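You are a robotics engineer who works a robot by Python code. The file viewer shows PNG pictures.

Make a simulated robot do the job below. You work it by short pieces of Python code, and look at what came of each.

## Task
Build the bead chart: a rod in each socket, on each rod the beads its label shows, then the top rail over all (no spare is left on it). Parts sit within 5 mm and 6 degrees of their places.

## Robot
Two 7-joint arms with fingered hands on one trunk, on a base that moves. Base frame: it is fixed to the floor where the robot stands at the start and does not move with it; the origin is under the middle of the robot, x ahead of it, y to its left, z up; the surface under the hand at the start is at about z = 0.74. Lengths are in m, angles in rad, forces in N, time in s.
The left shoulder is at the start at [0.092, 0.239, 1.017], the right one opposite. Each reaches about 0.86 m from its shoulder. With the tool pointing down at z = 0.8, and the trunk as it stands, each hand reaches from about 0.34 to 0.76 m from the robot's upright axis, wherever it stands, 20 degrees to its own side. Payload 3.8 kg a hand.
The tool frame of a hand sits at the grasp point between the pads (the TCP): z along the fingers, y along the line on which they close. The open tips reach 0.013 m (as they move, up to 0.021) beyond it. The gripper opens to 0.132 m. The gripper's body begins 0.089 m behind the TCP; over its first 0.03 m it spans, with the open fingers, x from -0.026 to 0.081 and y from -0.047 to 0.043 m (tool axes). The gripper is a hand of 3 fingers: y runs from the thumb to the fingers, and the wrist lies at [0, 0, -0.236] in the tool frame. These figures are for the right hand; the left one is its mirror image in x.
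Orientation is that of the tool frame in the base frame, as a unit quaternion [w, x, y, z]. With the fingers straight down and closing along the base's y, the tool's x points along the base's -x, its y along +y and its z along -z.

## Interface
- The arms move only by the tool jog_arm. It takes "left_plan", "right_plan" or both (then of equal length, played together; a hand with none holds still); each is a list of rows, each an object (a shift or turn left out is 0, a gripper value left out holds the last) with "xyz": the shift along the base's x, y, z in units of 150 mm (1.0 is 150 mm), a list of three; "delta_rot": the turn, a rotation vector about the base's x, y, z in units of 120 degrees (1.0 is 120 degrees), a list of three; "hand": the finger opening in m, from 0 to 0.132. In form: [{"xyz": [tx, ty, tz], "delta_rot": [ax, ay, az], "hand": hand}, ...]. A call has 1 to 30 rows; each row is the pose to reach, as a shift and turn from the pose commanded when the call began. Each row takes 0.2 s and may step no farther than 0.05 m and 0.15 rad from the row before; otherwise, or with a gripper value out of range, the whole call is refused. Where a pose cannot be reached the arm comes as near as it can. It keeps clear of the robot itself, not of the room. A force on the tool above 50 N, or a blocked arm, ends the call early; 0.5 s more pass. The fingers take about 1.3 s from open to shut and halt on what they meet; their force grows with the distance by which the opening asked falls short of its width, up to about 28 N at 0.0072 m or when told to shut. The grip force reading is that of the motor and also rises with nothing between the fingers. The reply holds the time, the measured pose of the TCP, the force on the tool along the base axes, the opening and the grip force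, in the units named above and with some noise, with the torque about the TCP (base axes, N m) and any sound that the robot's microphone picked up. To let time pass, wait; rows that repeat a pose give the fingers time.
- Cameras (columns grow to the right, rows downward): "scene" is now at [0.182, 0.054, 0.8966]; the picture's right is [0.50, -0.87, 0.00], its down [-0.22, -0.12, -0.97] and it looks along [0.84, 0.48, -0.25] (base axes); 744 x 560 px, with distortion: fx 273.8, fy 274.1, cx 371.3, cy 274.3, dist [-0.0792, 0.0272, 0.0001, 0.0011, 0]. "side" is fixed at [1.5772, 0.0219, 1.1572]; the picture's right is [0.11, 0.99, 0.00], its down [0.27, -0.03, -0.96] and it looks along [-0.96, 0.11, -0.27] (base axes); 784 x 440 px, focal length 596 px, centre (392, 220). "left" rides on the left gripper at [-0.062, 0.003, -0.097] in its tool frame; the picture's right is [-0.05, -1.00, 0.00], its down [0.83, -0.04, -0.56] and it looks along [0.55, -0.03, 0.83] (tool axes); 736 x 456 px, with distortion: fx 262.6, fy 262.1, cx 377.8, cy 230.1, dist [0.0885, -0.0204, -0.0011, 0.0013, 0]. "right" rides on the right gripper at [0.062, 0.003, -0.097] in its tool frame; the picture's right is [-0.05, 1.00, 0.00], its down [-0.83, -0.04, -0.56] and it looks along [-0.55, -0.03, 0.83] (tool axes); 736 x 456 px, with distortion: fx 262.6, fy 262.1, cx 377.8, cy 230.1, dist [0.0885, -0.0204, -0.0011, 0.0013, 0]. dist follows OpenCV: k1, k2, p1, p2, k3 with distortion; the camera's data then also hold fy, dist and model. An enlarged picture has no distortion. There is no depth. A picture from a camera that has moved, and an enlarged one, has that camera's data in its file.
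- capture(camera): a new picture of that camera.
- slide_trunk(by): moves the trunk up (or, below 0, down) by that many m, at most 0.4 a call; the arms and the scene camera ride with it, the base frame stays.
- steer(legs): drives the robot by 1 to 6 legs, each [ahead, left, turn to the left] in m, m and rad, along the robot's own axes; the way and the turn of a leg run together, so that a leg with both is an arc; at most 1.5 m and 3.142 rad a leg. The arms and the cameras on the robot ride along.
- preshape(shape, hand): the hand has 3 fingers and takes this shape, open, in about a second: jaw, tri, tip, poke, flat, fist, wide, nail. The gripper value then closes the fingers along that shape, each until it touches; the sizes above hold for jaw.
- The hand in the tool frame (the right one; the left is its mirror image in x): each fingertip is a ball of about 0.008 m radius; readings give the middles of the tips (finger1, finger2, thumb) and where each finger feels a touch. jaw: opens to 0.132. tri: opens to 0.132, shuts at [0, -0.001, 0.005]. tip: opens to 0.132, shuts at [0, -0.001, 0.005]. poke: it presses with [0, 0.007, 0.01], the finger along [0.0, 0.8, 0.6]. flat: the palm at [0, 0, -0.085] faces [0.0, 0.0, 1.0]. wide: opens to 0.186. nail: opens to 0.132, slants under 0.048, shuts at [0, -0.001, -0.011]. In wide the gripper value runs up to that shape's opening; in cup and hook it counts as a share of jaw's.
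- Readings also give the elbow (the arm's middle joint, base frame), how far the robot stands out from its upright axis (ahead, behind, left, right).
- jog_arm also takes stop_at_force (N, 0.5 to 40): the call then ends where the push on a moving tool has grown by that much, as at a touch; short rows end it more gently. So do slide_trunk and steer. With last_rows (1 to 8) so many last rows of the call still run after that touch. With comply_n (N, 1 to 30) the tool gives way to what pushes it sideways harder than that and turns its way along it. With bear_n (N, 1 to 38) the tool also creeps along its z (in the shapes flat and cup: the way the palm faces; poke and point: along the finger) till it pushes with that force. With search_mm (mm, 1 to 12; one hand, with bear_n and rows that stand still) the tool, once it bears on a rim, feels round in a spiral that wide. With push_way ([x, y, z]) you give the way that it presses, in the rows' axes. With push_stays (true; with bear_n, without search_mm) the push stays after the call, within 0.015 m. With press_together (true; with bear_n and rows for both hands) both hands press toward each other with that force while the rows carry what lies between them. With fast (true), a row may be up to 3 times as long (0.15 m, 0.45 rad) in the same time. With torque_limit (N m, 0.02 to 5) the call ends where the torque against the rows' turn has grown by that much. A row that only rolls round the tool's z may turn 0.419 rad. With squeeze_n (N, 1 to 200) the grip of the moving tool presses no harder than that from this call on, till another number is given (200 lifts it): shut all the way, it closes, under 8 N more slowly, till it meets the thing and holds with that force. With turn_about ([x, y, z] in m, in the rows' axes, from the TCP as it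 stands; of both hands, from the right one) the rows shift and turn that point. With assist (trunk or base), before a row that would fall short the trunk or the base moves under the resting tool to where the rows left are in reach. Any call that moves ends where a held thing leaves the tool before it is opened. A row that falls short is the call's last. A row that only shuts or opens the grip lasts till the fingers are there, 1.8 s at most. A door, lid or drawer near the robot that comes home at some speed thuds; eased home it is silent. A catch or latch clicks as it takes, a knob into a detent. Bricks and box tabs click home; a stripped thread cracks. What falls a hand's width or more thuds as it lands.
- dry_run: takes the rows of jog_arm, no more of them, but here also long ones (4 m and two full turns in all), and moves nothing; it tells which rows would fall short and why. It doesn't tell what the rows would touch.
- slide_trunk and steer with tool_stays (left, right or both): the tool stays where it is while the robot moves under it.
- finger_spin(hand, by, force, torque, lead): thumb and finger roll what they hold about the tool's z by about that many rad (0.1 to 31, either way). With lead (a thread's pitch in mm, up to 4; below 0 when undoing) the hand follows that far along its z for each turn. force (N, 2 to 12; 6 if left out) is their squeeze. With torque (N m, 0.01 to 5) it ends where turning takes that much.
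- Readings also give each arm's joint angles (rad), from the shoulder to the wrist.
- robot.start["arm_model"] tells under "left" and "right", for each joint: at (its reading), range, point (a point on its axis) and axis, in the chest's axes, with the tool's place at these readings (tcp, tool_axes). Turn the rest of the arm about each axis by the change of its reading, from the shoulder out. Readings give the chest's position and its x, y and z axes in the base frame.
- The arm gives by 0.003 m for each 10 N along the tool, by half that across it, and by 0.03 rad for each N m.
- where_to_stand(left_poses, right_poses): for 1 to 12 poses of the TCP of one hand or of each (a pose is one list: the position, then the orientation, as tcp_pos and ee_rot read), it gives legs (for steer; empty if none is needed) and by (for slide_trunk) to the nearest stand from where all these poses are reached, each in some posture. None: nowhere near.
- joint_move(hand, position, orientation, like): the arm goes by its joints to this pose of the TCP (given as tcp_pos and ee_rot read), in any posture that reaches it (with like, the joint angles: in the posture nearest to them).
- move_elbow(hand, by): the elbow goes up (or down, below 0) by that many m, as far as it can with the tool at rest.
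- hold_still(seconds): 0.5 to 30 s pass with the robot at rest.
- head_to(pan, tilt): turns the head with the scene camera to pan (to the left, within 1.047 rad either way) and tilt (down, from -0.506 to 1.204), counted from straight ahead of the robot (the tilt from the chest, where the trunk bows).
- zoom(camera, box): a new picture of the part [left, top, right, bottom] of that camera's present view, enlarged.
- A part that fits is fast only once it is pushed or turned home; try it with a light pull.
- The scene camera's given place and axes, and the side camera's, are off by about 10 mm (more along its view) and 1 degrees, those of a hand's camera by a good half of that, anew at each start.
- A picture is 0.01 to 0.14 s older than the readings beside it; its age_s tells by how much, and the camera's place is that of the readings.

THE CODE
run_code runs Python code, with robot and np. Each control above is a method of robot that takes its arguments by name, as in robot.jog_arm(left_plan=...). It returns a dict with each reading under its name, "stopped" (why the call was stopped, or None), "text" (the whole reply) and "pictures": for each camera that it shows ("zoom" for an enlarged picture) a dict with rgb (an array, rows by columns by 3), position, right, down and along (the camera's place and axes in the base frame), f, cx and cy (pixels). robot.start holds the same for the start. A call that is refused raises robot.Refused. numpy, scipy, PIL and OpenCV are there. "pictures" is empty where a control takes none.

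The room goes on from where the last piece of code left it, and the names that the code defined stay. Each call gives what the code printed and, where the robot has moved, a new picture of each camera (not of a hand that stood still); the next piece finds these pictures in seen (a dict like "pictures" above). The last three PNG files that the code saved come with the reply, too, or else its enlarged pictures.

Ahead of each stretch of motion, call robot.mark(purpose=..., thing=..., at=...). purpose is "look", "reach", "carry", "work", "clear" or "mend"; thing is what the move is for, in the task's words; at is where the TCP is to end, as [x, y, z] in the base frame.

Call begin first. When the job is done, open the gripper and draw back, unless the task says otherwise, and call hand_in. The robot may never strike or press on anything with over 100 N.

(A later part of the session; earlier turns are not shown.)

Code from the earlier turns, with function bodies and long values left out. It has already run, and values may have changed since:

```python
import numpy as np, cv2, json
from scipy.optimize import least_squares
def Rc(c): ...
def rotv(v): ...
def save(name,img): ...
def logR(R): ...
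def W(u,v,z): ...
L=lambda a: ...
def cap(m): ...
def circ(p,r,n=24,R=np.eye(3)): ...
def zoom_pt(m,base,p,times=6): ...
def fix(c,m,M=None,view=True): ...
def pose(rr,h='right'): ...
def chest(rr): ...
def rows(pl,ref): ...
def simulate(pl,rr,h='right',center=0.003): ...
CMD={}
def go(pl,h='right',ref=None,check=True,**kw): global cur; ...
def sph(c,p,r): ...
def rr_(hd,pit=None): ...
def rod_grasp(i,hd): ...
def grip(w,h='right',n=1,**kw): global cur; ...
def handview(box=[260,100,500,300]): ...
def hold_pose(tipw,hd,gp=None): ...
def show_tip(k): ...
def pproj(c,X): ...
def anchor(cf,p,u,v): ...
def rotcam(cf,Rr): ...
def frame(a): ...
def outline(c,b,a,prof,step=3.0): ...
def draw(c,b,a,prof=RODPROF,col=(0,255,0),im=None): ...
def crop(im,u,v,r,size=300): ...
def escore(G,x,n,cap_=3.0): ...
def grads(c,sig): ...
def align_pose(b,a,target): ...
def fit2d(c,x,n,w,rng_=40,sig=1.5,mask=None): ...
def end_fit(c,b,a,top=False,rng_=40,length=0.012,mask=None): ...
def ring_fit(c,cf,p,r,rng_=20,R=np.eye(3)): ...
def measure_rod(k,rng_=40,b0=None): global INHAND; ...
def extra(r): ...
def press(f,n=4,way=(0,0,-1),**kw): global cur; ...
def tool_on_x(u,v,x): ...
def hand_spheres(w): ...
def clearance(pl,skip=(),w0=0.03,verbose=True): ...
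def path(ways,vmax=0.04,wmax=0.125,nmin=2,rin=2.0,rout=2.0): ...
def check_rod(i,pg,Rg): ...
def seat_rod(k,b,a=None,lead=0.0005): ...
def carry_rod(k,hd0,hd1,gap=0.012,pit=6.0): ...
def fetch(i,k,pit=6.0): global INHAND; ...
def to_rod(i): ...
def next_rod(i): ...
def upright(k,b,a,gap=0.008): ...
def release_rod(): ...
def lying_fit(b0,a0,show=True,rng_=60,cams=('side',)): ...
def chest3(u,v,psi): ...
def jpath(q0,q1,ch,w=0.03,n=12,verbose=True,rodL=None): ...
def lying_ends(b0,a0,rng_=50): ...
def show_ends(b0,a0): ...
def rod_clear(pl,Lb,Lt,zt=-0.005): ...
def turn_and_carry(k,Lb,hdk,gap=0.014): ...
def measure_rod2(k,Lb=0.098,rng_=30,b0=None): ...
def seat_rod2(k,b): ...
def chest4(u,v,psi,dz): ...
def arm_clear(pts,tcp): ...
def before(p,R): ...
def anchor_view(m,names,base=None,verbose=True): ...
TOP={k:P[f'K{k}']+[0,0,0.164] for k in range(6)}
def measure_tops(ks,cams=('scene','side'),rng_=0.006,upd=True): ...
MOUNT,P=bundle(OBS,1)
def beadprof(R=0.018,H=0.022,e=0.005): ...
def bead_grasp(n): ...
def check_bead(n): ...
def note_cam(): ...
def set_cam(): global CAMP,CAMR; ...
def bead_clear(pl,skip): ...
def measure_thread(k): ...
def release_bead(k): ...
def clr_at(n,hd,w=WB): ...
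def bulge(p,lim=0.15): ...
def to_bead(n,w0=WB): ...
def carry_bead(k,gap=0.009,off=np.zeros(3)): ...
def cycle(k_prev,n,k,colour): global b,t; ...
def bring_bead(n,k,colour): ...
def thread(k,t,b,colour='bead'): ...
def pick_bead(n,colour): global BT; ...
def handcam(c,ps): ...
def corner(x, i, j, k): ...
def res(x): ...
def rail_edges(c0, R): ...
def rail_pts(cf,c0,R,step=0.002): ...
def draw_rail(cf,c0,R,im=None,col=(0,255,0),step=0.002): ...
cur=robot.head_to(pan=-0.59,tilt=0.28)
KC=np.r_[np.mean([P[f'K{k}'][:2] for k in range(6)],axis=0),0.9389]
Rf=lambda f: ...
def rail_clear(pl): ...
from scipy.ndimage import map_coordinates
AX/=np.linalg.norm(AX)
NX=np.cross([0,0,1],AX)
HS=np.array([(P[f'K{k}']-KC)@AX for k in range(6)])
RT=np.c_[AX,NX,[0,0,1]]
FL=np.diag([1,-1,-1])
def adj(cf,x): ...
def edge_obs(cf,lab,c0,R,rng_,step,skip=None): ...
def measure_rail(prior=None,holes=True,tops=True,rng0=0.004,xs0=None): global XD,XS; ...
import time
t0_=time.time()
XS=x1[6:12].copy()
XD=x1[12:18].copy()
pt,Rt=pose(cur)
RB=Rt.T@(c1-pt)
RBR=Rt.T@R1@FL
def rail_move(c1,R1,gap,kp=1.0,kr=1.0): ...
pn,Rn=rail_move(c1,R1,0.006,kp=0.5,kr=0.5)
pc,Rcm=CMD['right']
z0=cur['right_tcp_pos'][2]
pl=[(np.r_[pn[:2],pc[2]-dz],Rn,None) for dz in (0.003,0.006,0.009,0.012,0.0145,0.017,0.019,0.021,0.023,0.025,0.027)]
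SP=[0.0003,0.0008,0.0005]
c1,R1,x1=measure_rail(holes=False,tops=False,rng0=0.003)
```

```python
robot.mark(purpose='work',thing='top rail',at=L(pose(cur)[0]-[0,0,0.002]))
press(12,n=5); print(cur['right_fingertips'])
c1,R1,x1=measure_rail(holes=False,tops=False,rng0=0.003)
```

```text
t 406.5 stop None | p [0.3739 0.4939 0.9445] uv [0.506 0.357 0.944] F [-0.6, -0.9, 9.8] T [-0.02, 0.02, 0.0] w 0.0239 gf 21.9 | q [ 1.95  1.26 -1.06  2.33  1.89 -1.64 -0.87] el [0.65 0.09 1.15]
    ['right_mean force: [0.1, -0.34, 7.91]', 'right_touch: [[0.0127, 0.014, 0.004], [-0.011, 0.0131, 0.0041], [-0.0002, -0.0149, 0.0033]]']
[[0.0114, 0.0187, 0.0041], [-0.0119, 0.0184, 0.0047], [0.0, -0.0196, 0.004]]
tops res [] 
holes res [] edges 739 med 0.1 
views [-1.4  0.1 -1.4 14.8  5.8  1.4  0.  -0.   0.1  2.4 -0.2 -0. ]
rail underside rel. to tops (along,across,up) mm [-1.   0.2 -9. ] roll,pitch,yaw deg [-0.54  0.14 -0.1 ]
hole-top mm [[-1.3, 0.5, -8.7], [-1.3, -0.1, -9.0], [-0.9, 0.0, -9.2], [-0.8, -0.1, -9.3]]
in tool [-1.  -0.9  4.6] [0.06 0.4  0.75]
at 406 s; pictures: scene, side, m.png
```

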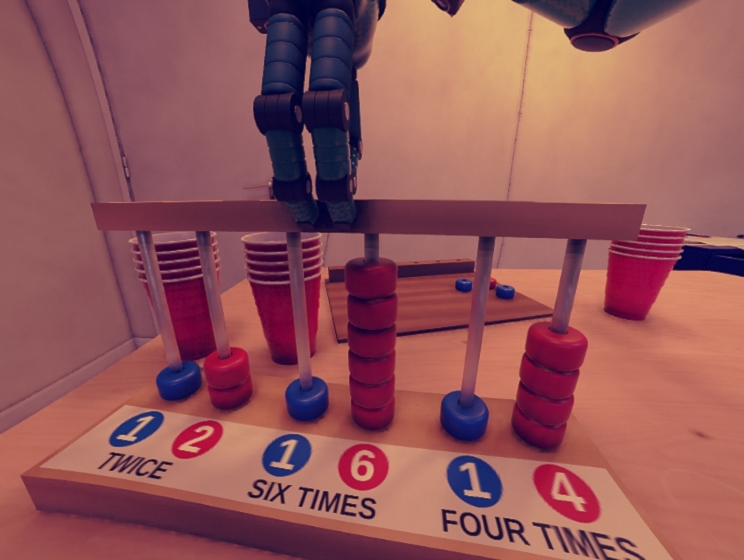

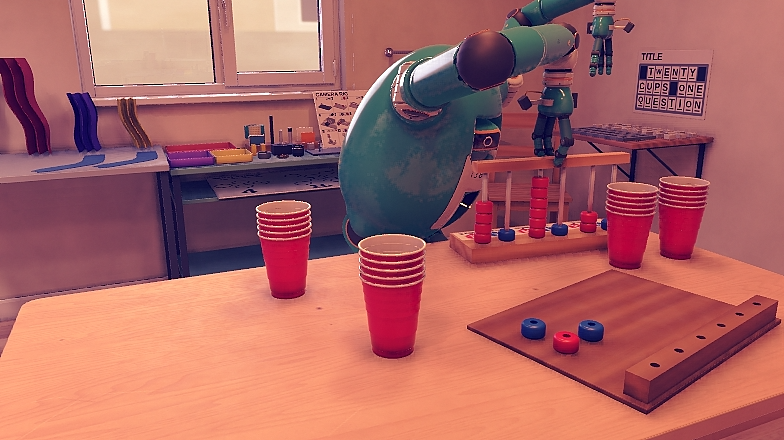

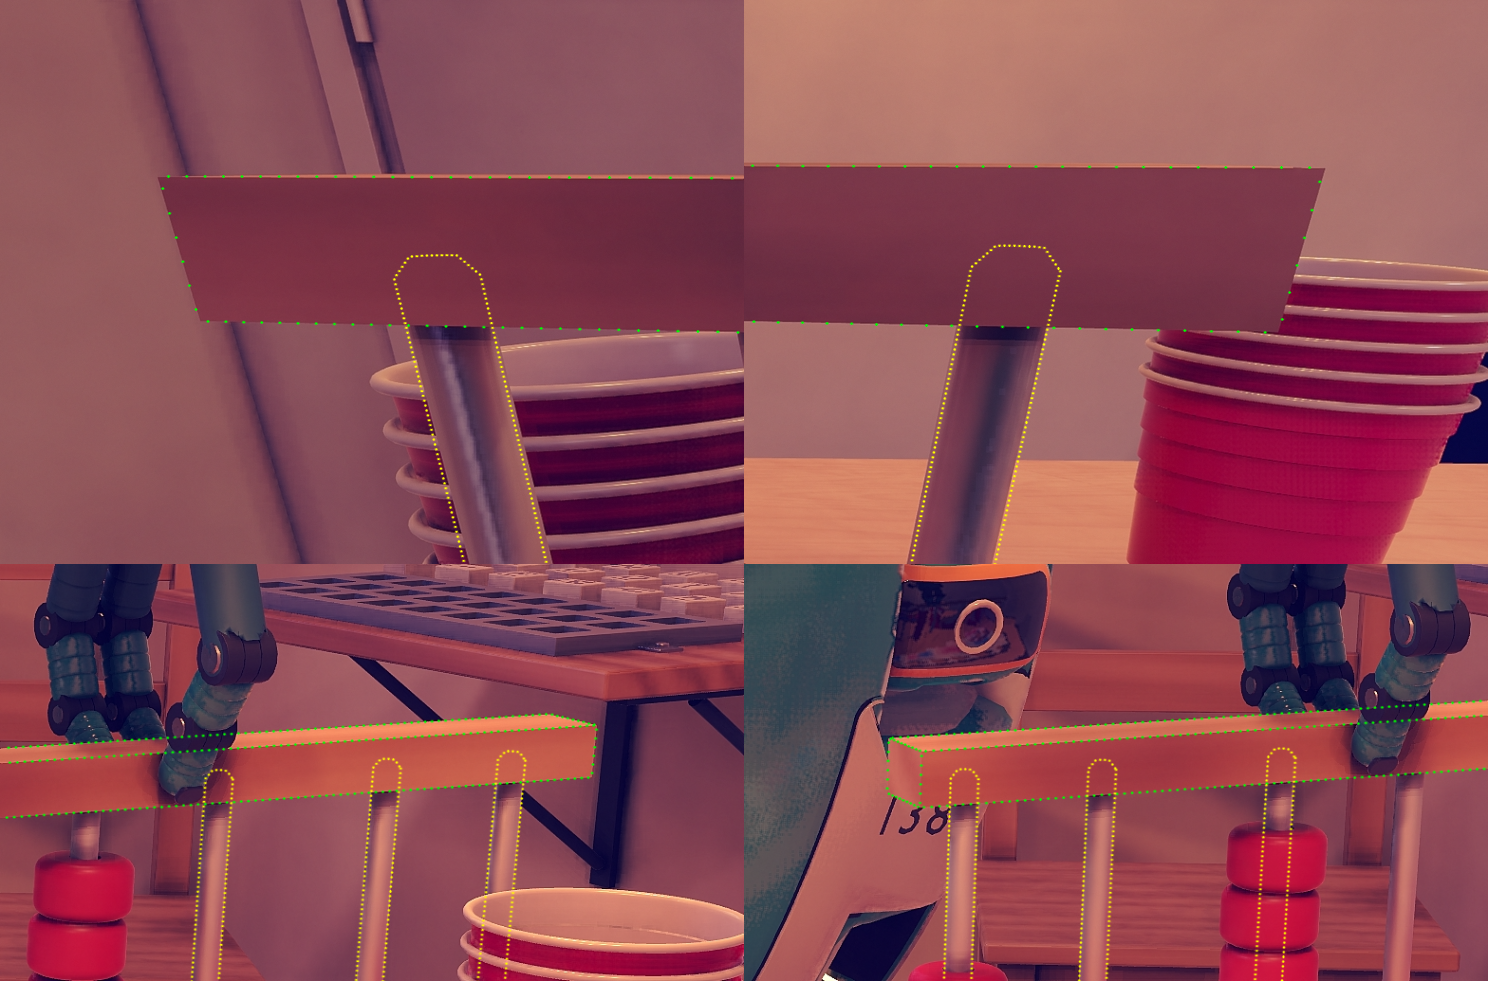

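```python
pm,Rm=pose(cur); ref=(pm-[0,0,0.005],Rm)
p1=ref[0]+[0,0,0.003]; pe=W(0.57,0.24,1.045)
pl=[(p1,Rm,None),(p1,Rm,0.056)]+path([(p1,Rm,0.056),(p1+[0,0,0.05],Rm,0.066),(pe,Rm,0.10)],vmax=0.035,rin=2,rout=3)
print(robot.dry_run(right_plan=rows(pl,ref))['text']); simulate(pl,cur,center=0.001)
robot.mark(purpose='clear',thing='top rail',at=L(pe)); go(pl,ref=ref); extra(cur)
```

```text
every row is in reach
right fingertips at the last pose, as now bent (base frame): [[0.456, 0.386, 1.04], [0.452, 0.41, 1.039], [0.492, 0.405, 1.039]]
Traceback (most recent call last):
  File "code152", line 5, in <module>
    print(robot.dry_run(right_plan=rows(pl,ref))['text']); simulate(pl,cur,center=0.001)
                                                           ~~~~~~~~^^^^^^^^^^^^^^^^^^^^^
  File "code20", line 82, in simulate
    q,e,m,pts=ik(h,p,R,ch,q,it=14,center=center)
              ~~^^^^^^^^^^^^^^^^^^^^^^^^^^^^^^^^
  File "code14", line 21, in ik
    t,Rt,pts,axs=fk_full(h,q)
                 ~~~~~~~^^^^^
  File "code14", line 7, in fk_full
    p=PT[h][i]; a=AX[h][i]; pts[i]=R@p+t; axs[i]=R@a
                  ~~^^^
IndexError: only integers, slices (`:`), ellipsis (`...`), numpy.newaxis (`None`) and integer or boolean arrays are valid indices
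at 406 s; pictures: scene, side
```

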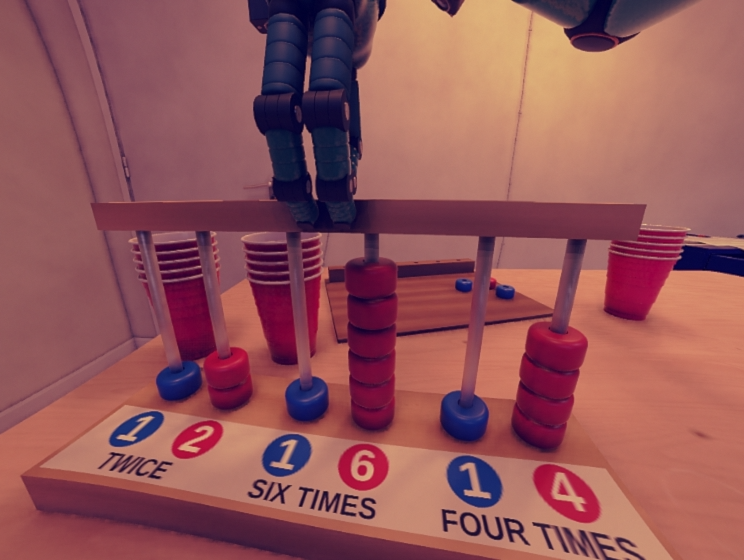

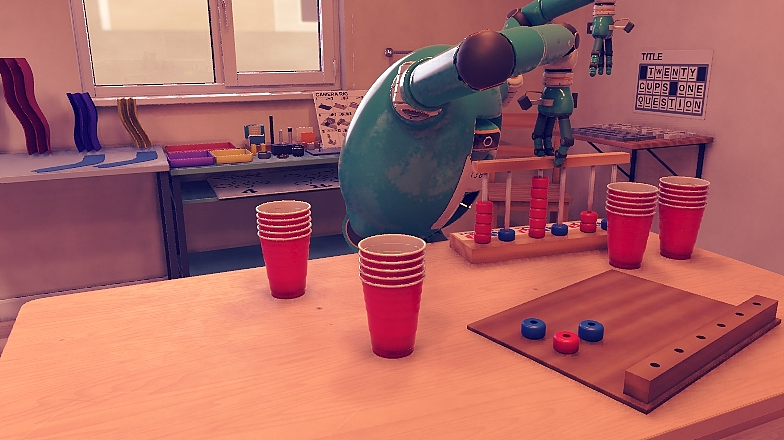

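```python
robot.mark(purpose='clear',thing='top rail',at=L(pe)); go(pl,ref=ref); extra(cur)
RBR_=np.eye(3); c2,R2,x2=measure_rail(prior=(KC+[0,0,-0.002],RT),holes=False,tops=False,rng0=0.004)
```

```text
t 410.0 stop None | p [0.473  0.4007 1.0443] uv [0.572 0.238 1.044] F [0.6, -0.3, 0.5] T [-0.01, 0.02, -0.05] w 0.097 gf 0.2 | q [ 1.98  1.74 -0.86  2.23  2.18 -1.84 -1.32] el [ 0.59 -0.05  1.18]
    []
tops res [] 
holes res [] edges 582 med 0.12 
views [-1.3  0.  -1.4 -1.8  3.7  2.8  0.1 -0.1  0.1  0.3 -0.1  0.3]
rail underside rel. to tops (along,across,up) mm [ -1.1  -0.3 -11.8] roll,pitch,yaw deg [-0.12  0.09 -0.11]
hole-top mm [[-1.3, 0.1, -11.6], [-1.3, -0.5, -11.7], [-0.9, -0.4, -11.9], [-0.9, -0.5, -11.9]]
in tool [-111.3   77.2  108.7] [0.67 0.15 0.75]
at 410 s; pictures: scene, right, side, m.png
```

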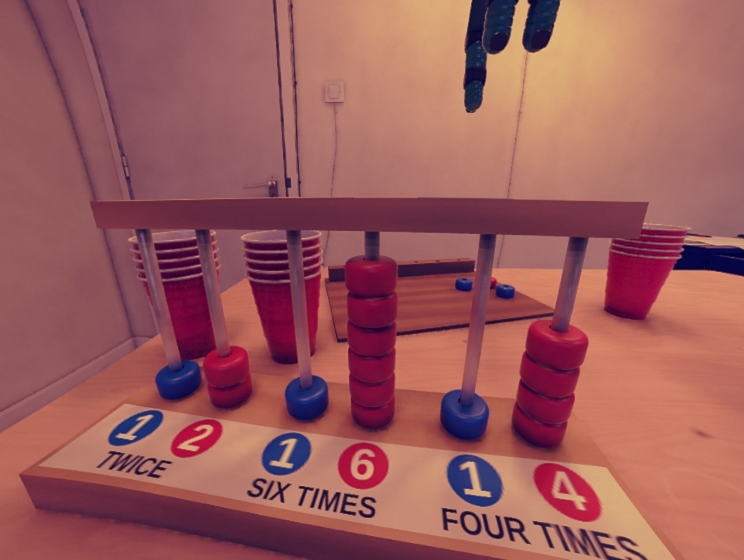

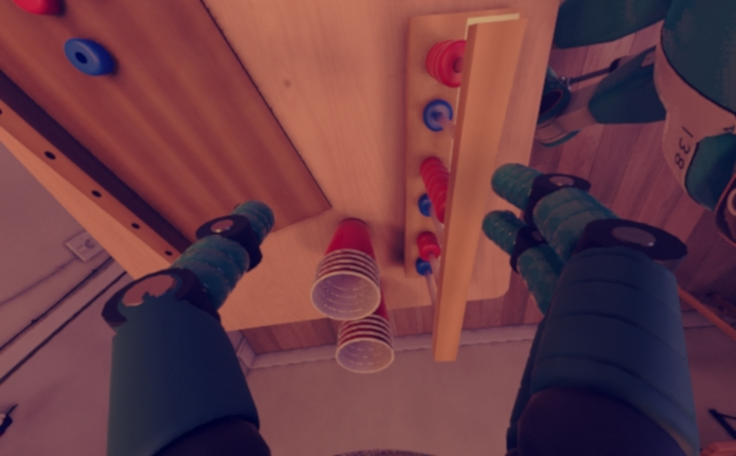

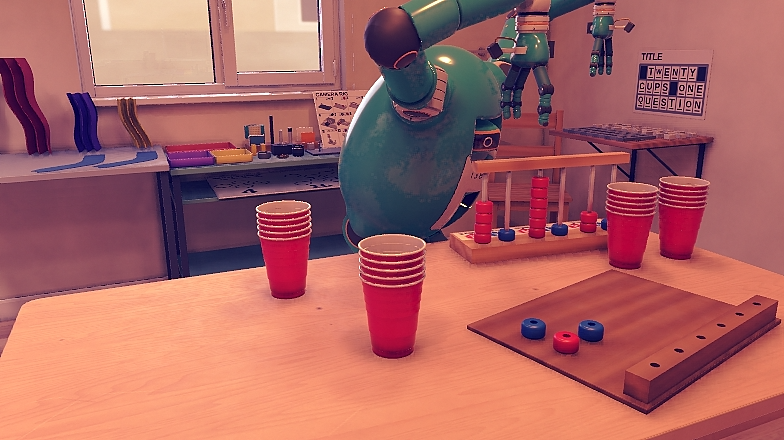

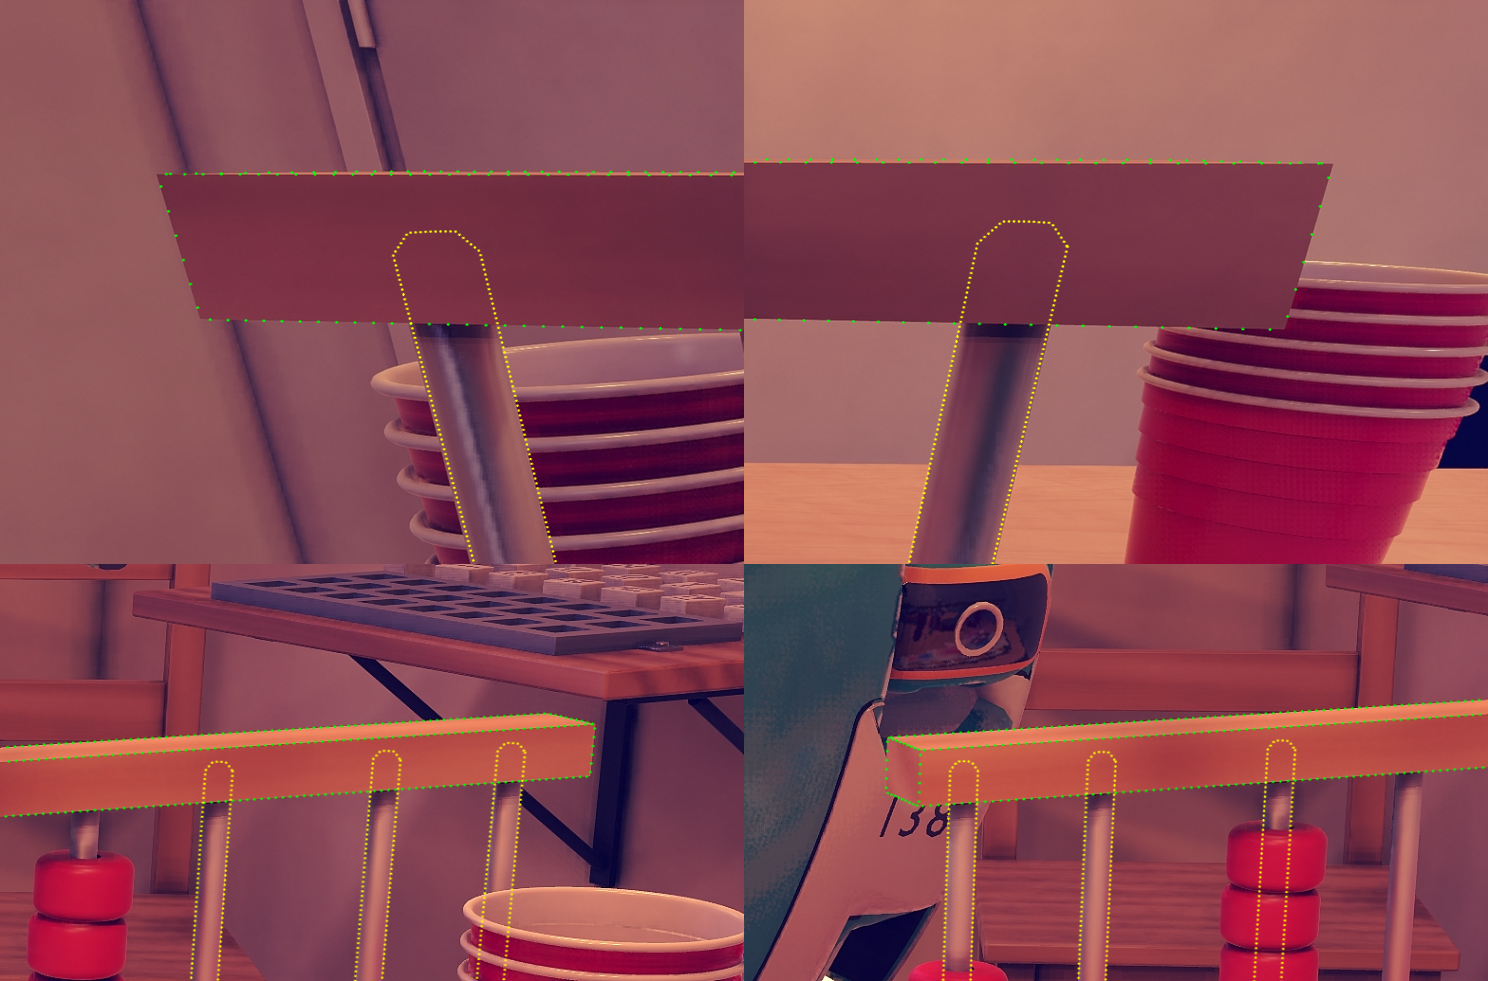

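```python
a=robot.zoom(camera='scene',box=[60,180,420,451])['pictures']['zoom']['rgb']; b=robot.zoom(camera='scene',box=[290,220,700,529])['pictures']['zoom']['rgb']
c=robot.zoom(camera='side',box=[430,140,660,269])['pictures']['zoom']['rgb']
save('a',a); save('b',b); save('c',c)
```

```text
at 410 s; pictures: a.png, b.png, c.png
```

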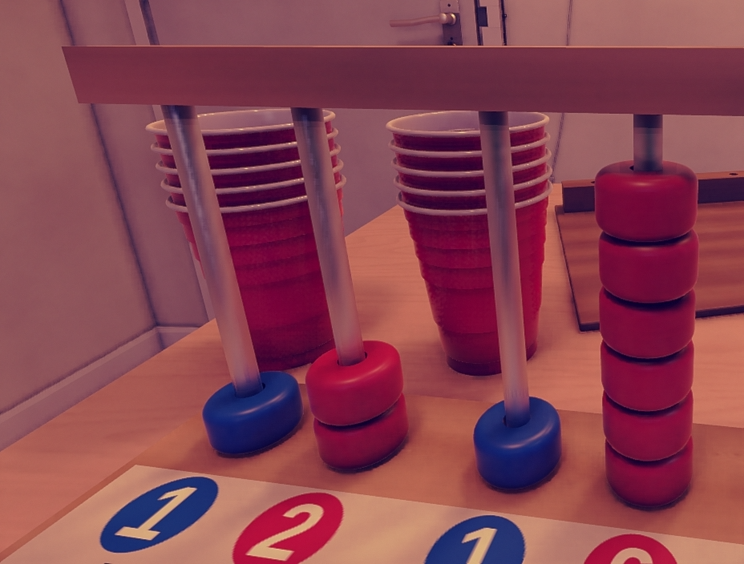

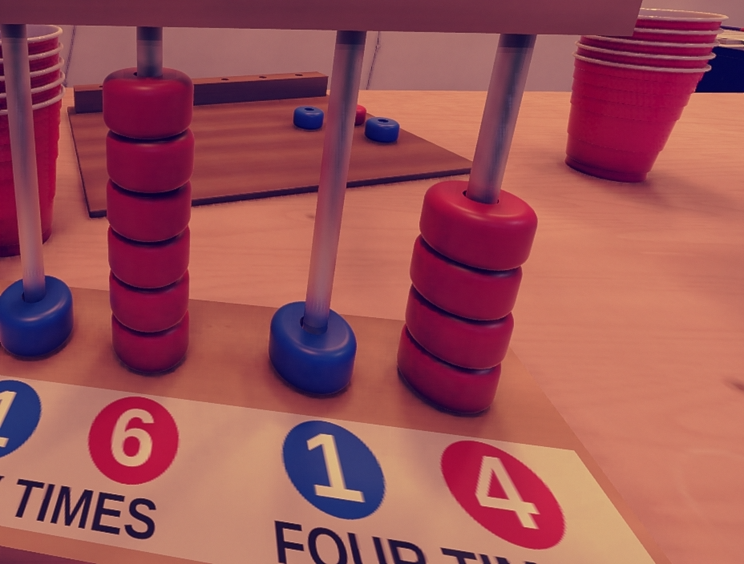

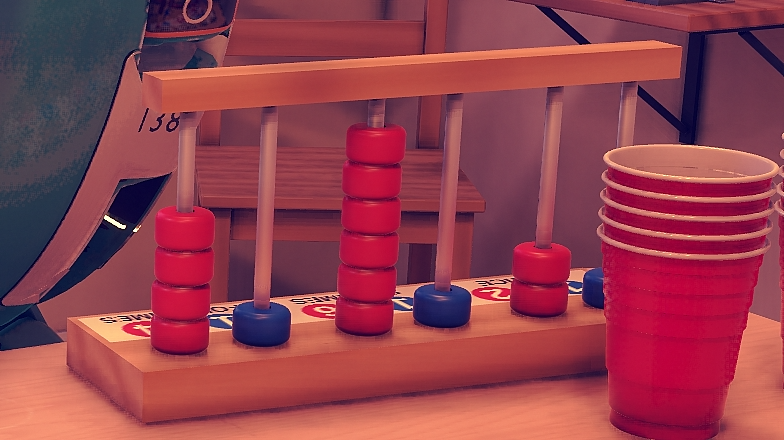

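Request:
hand_in()

```text
Handed in.
```

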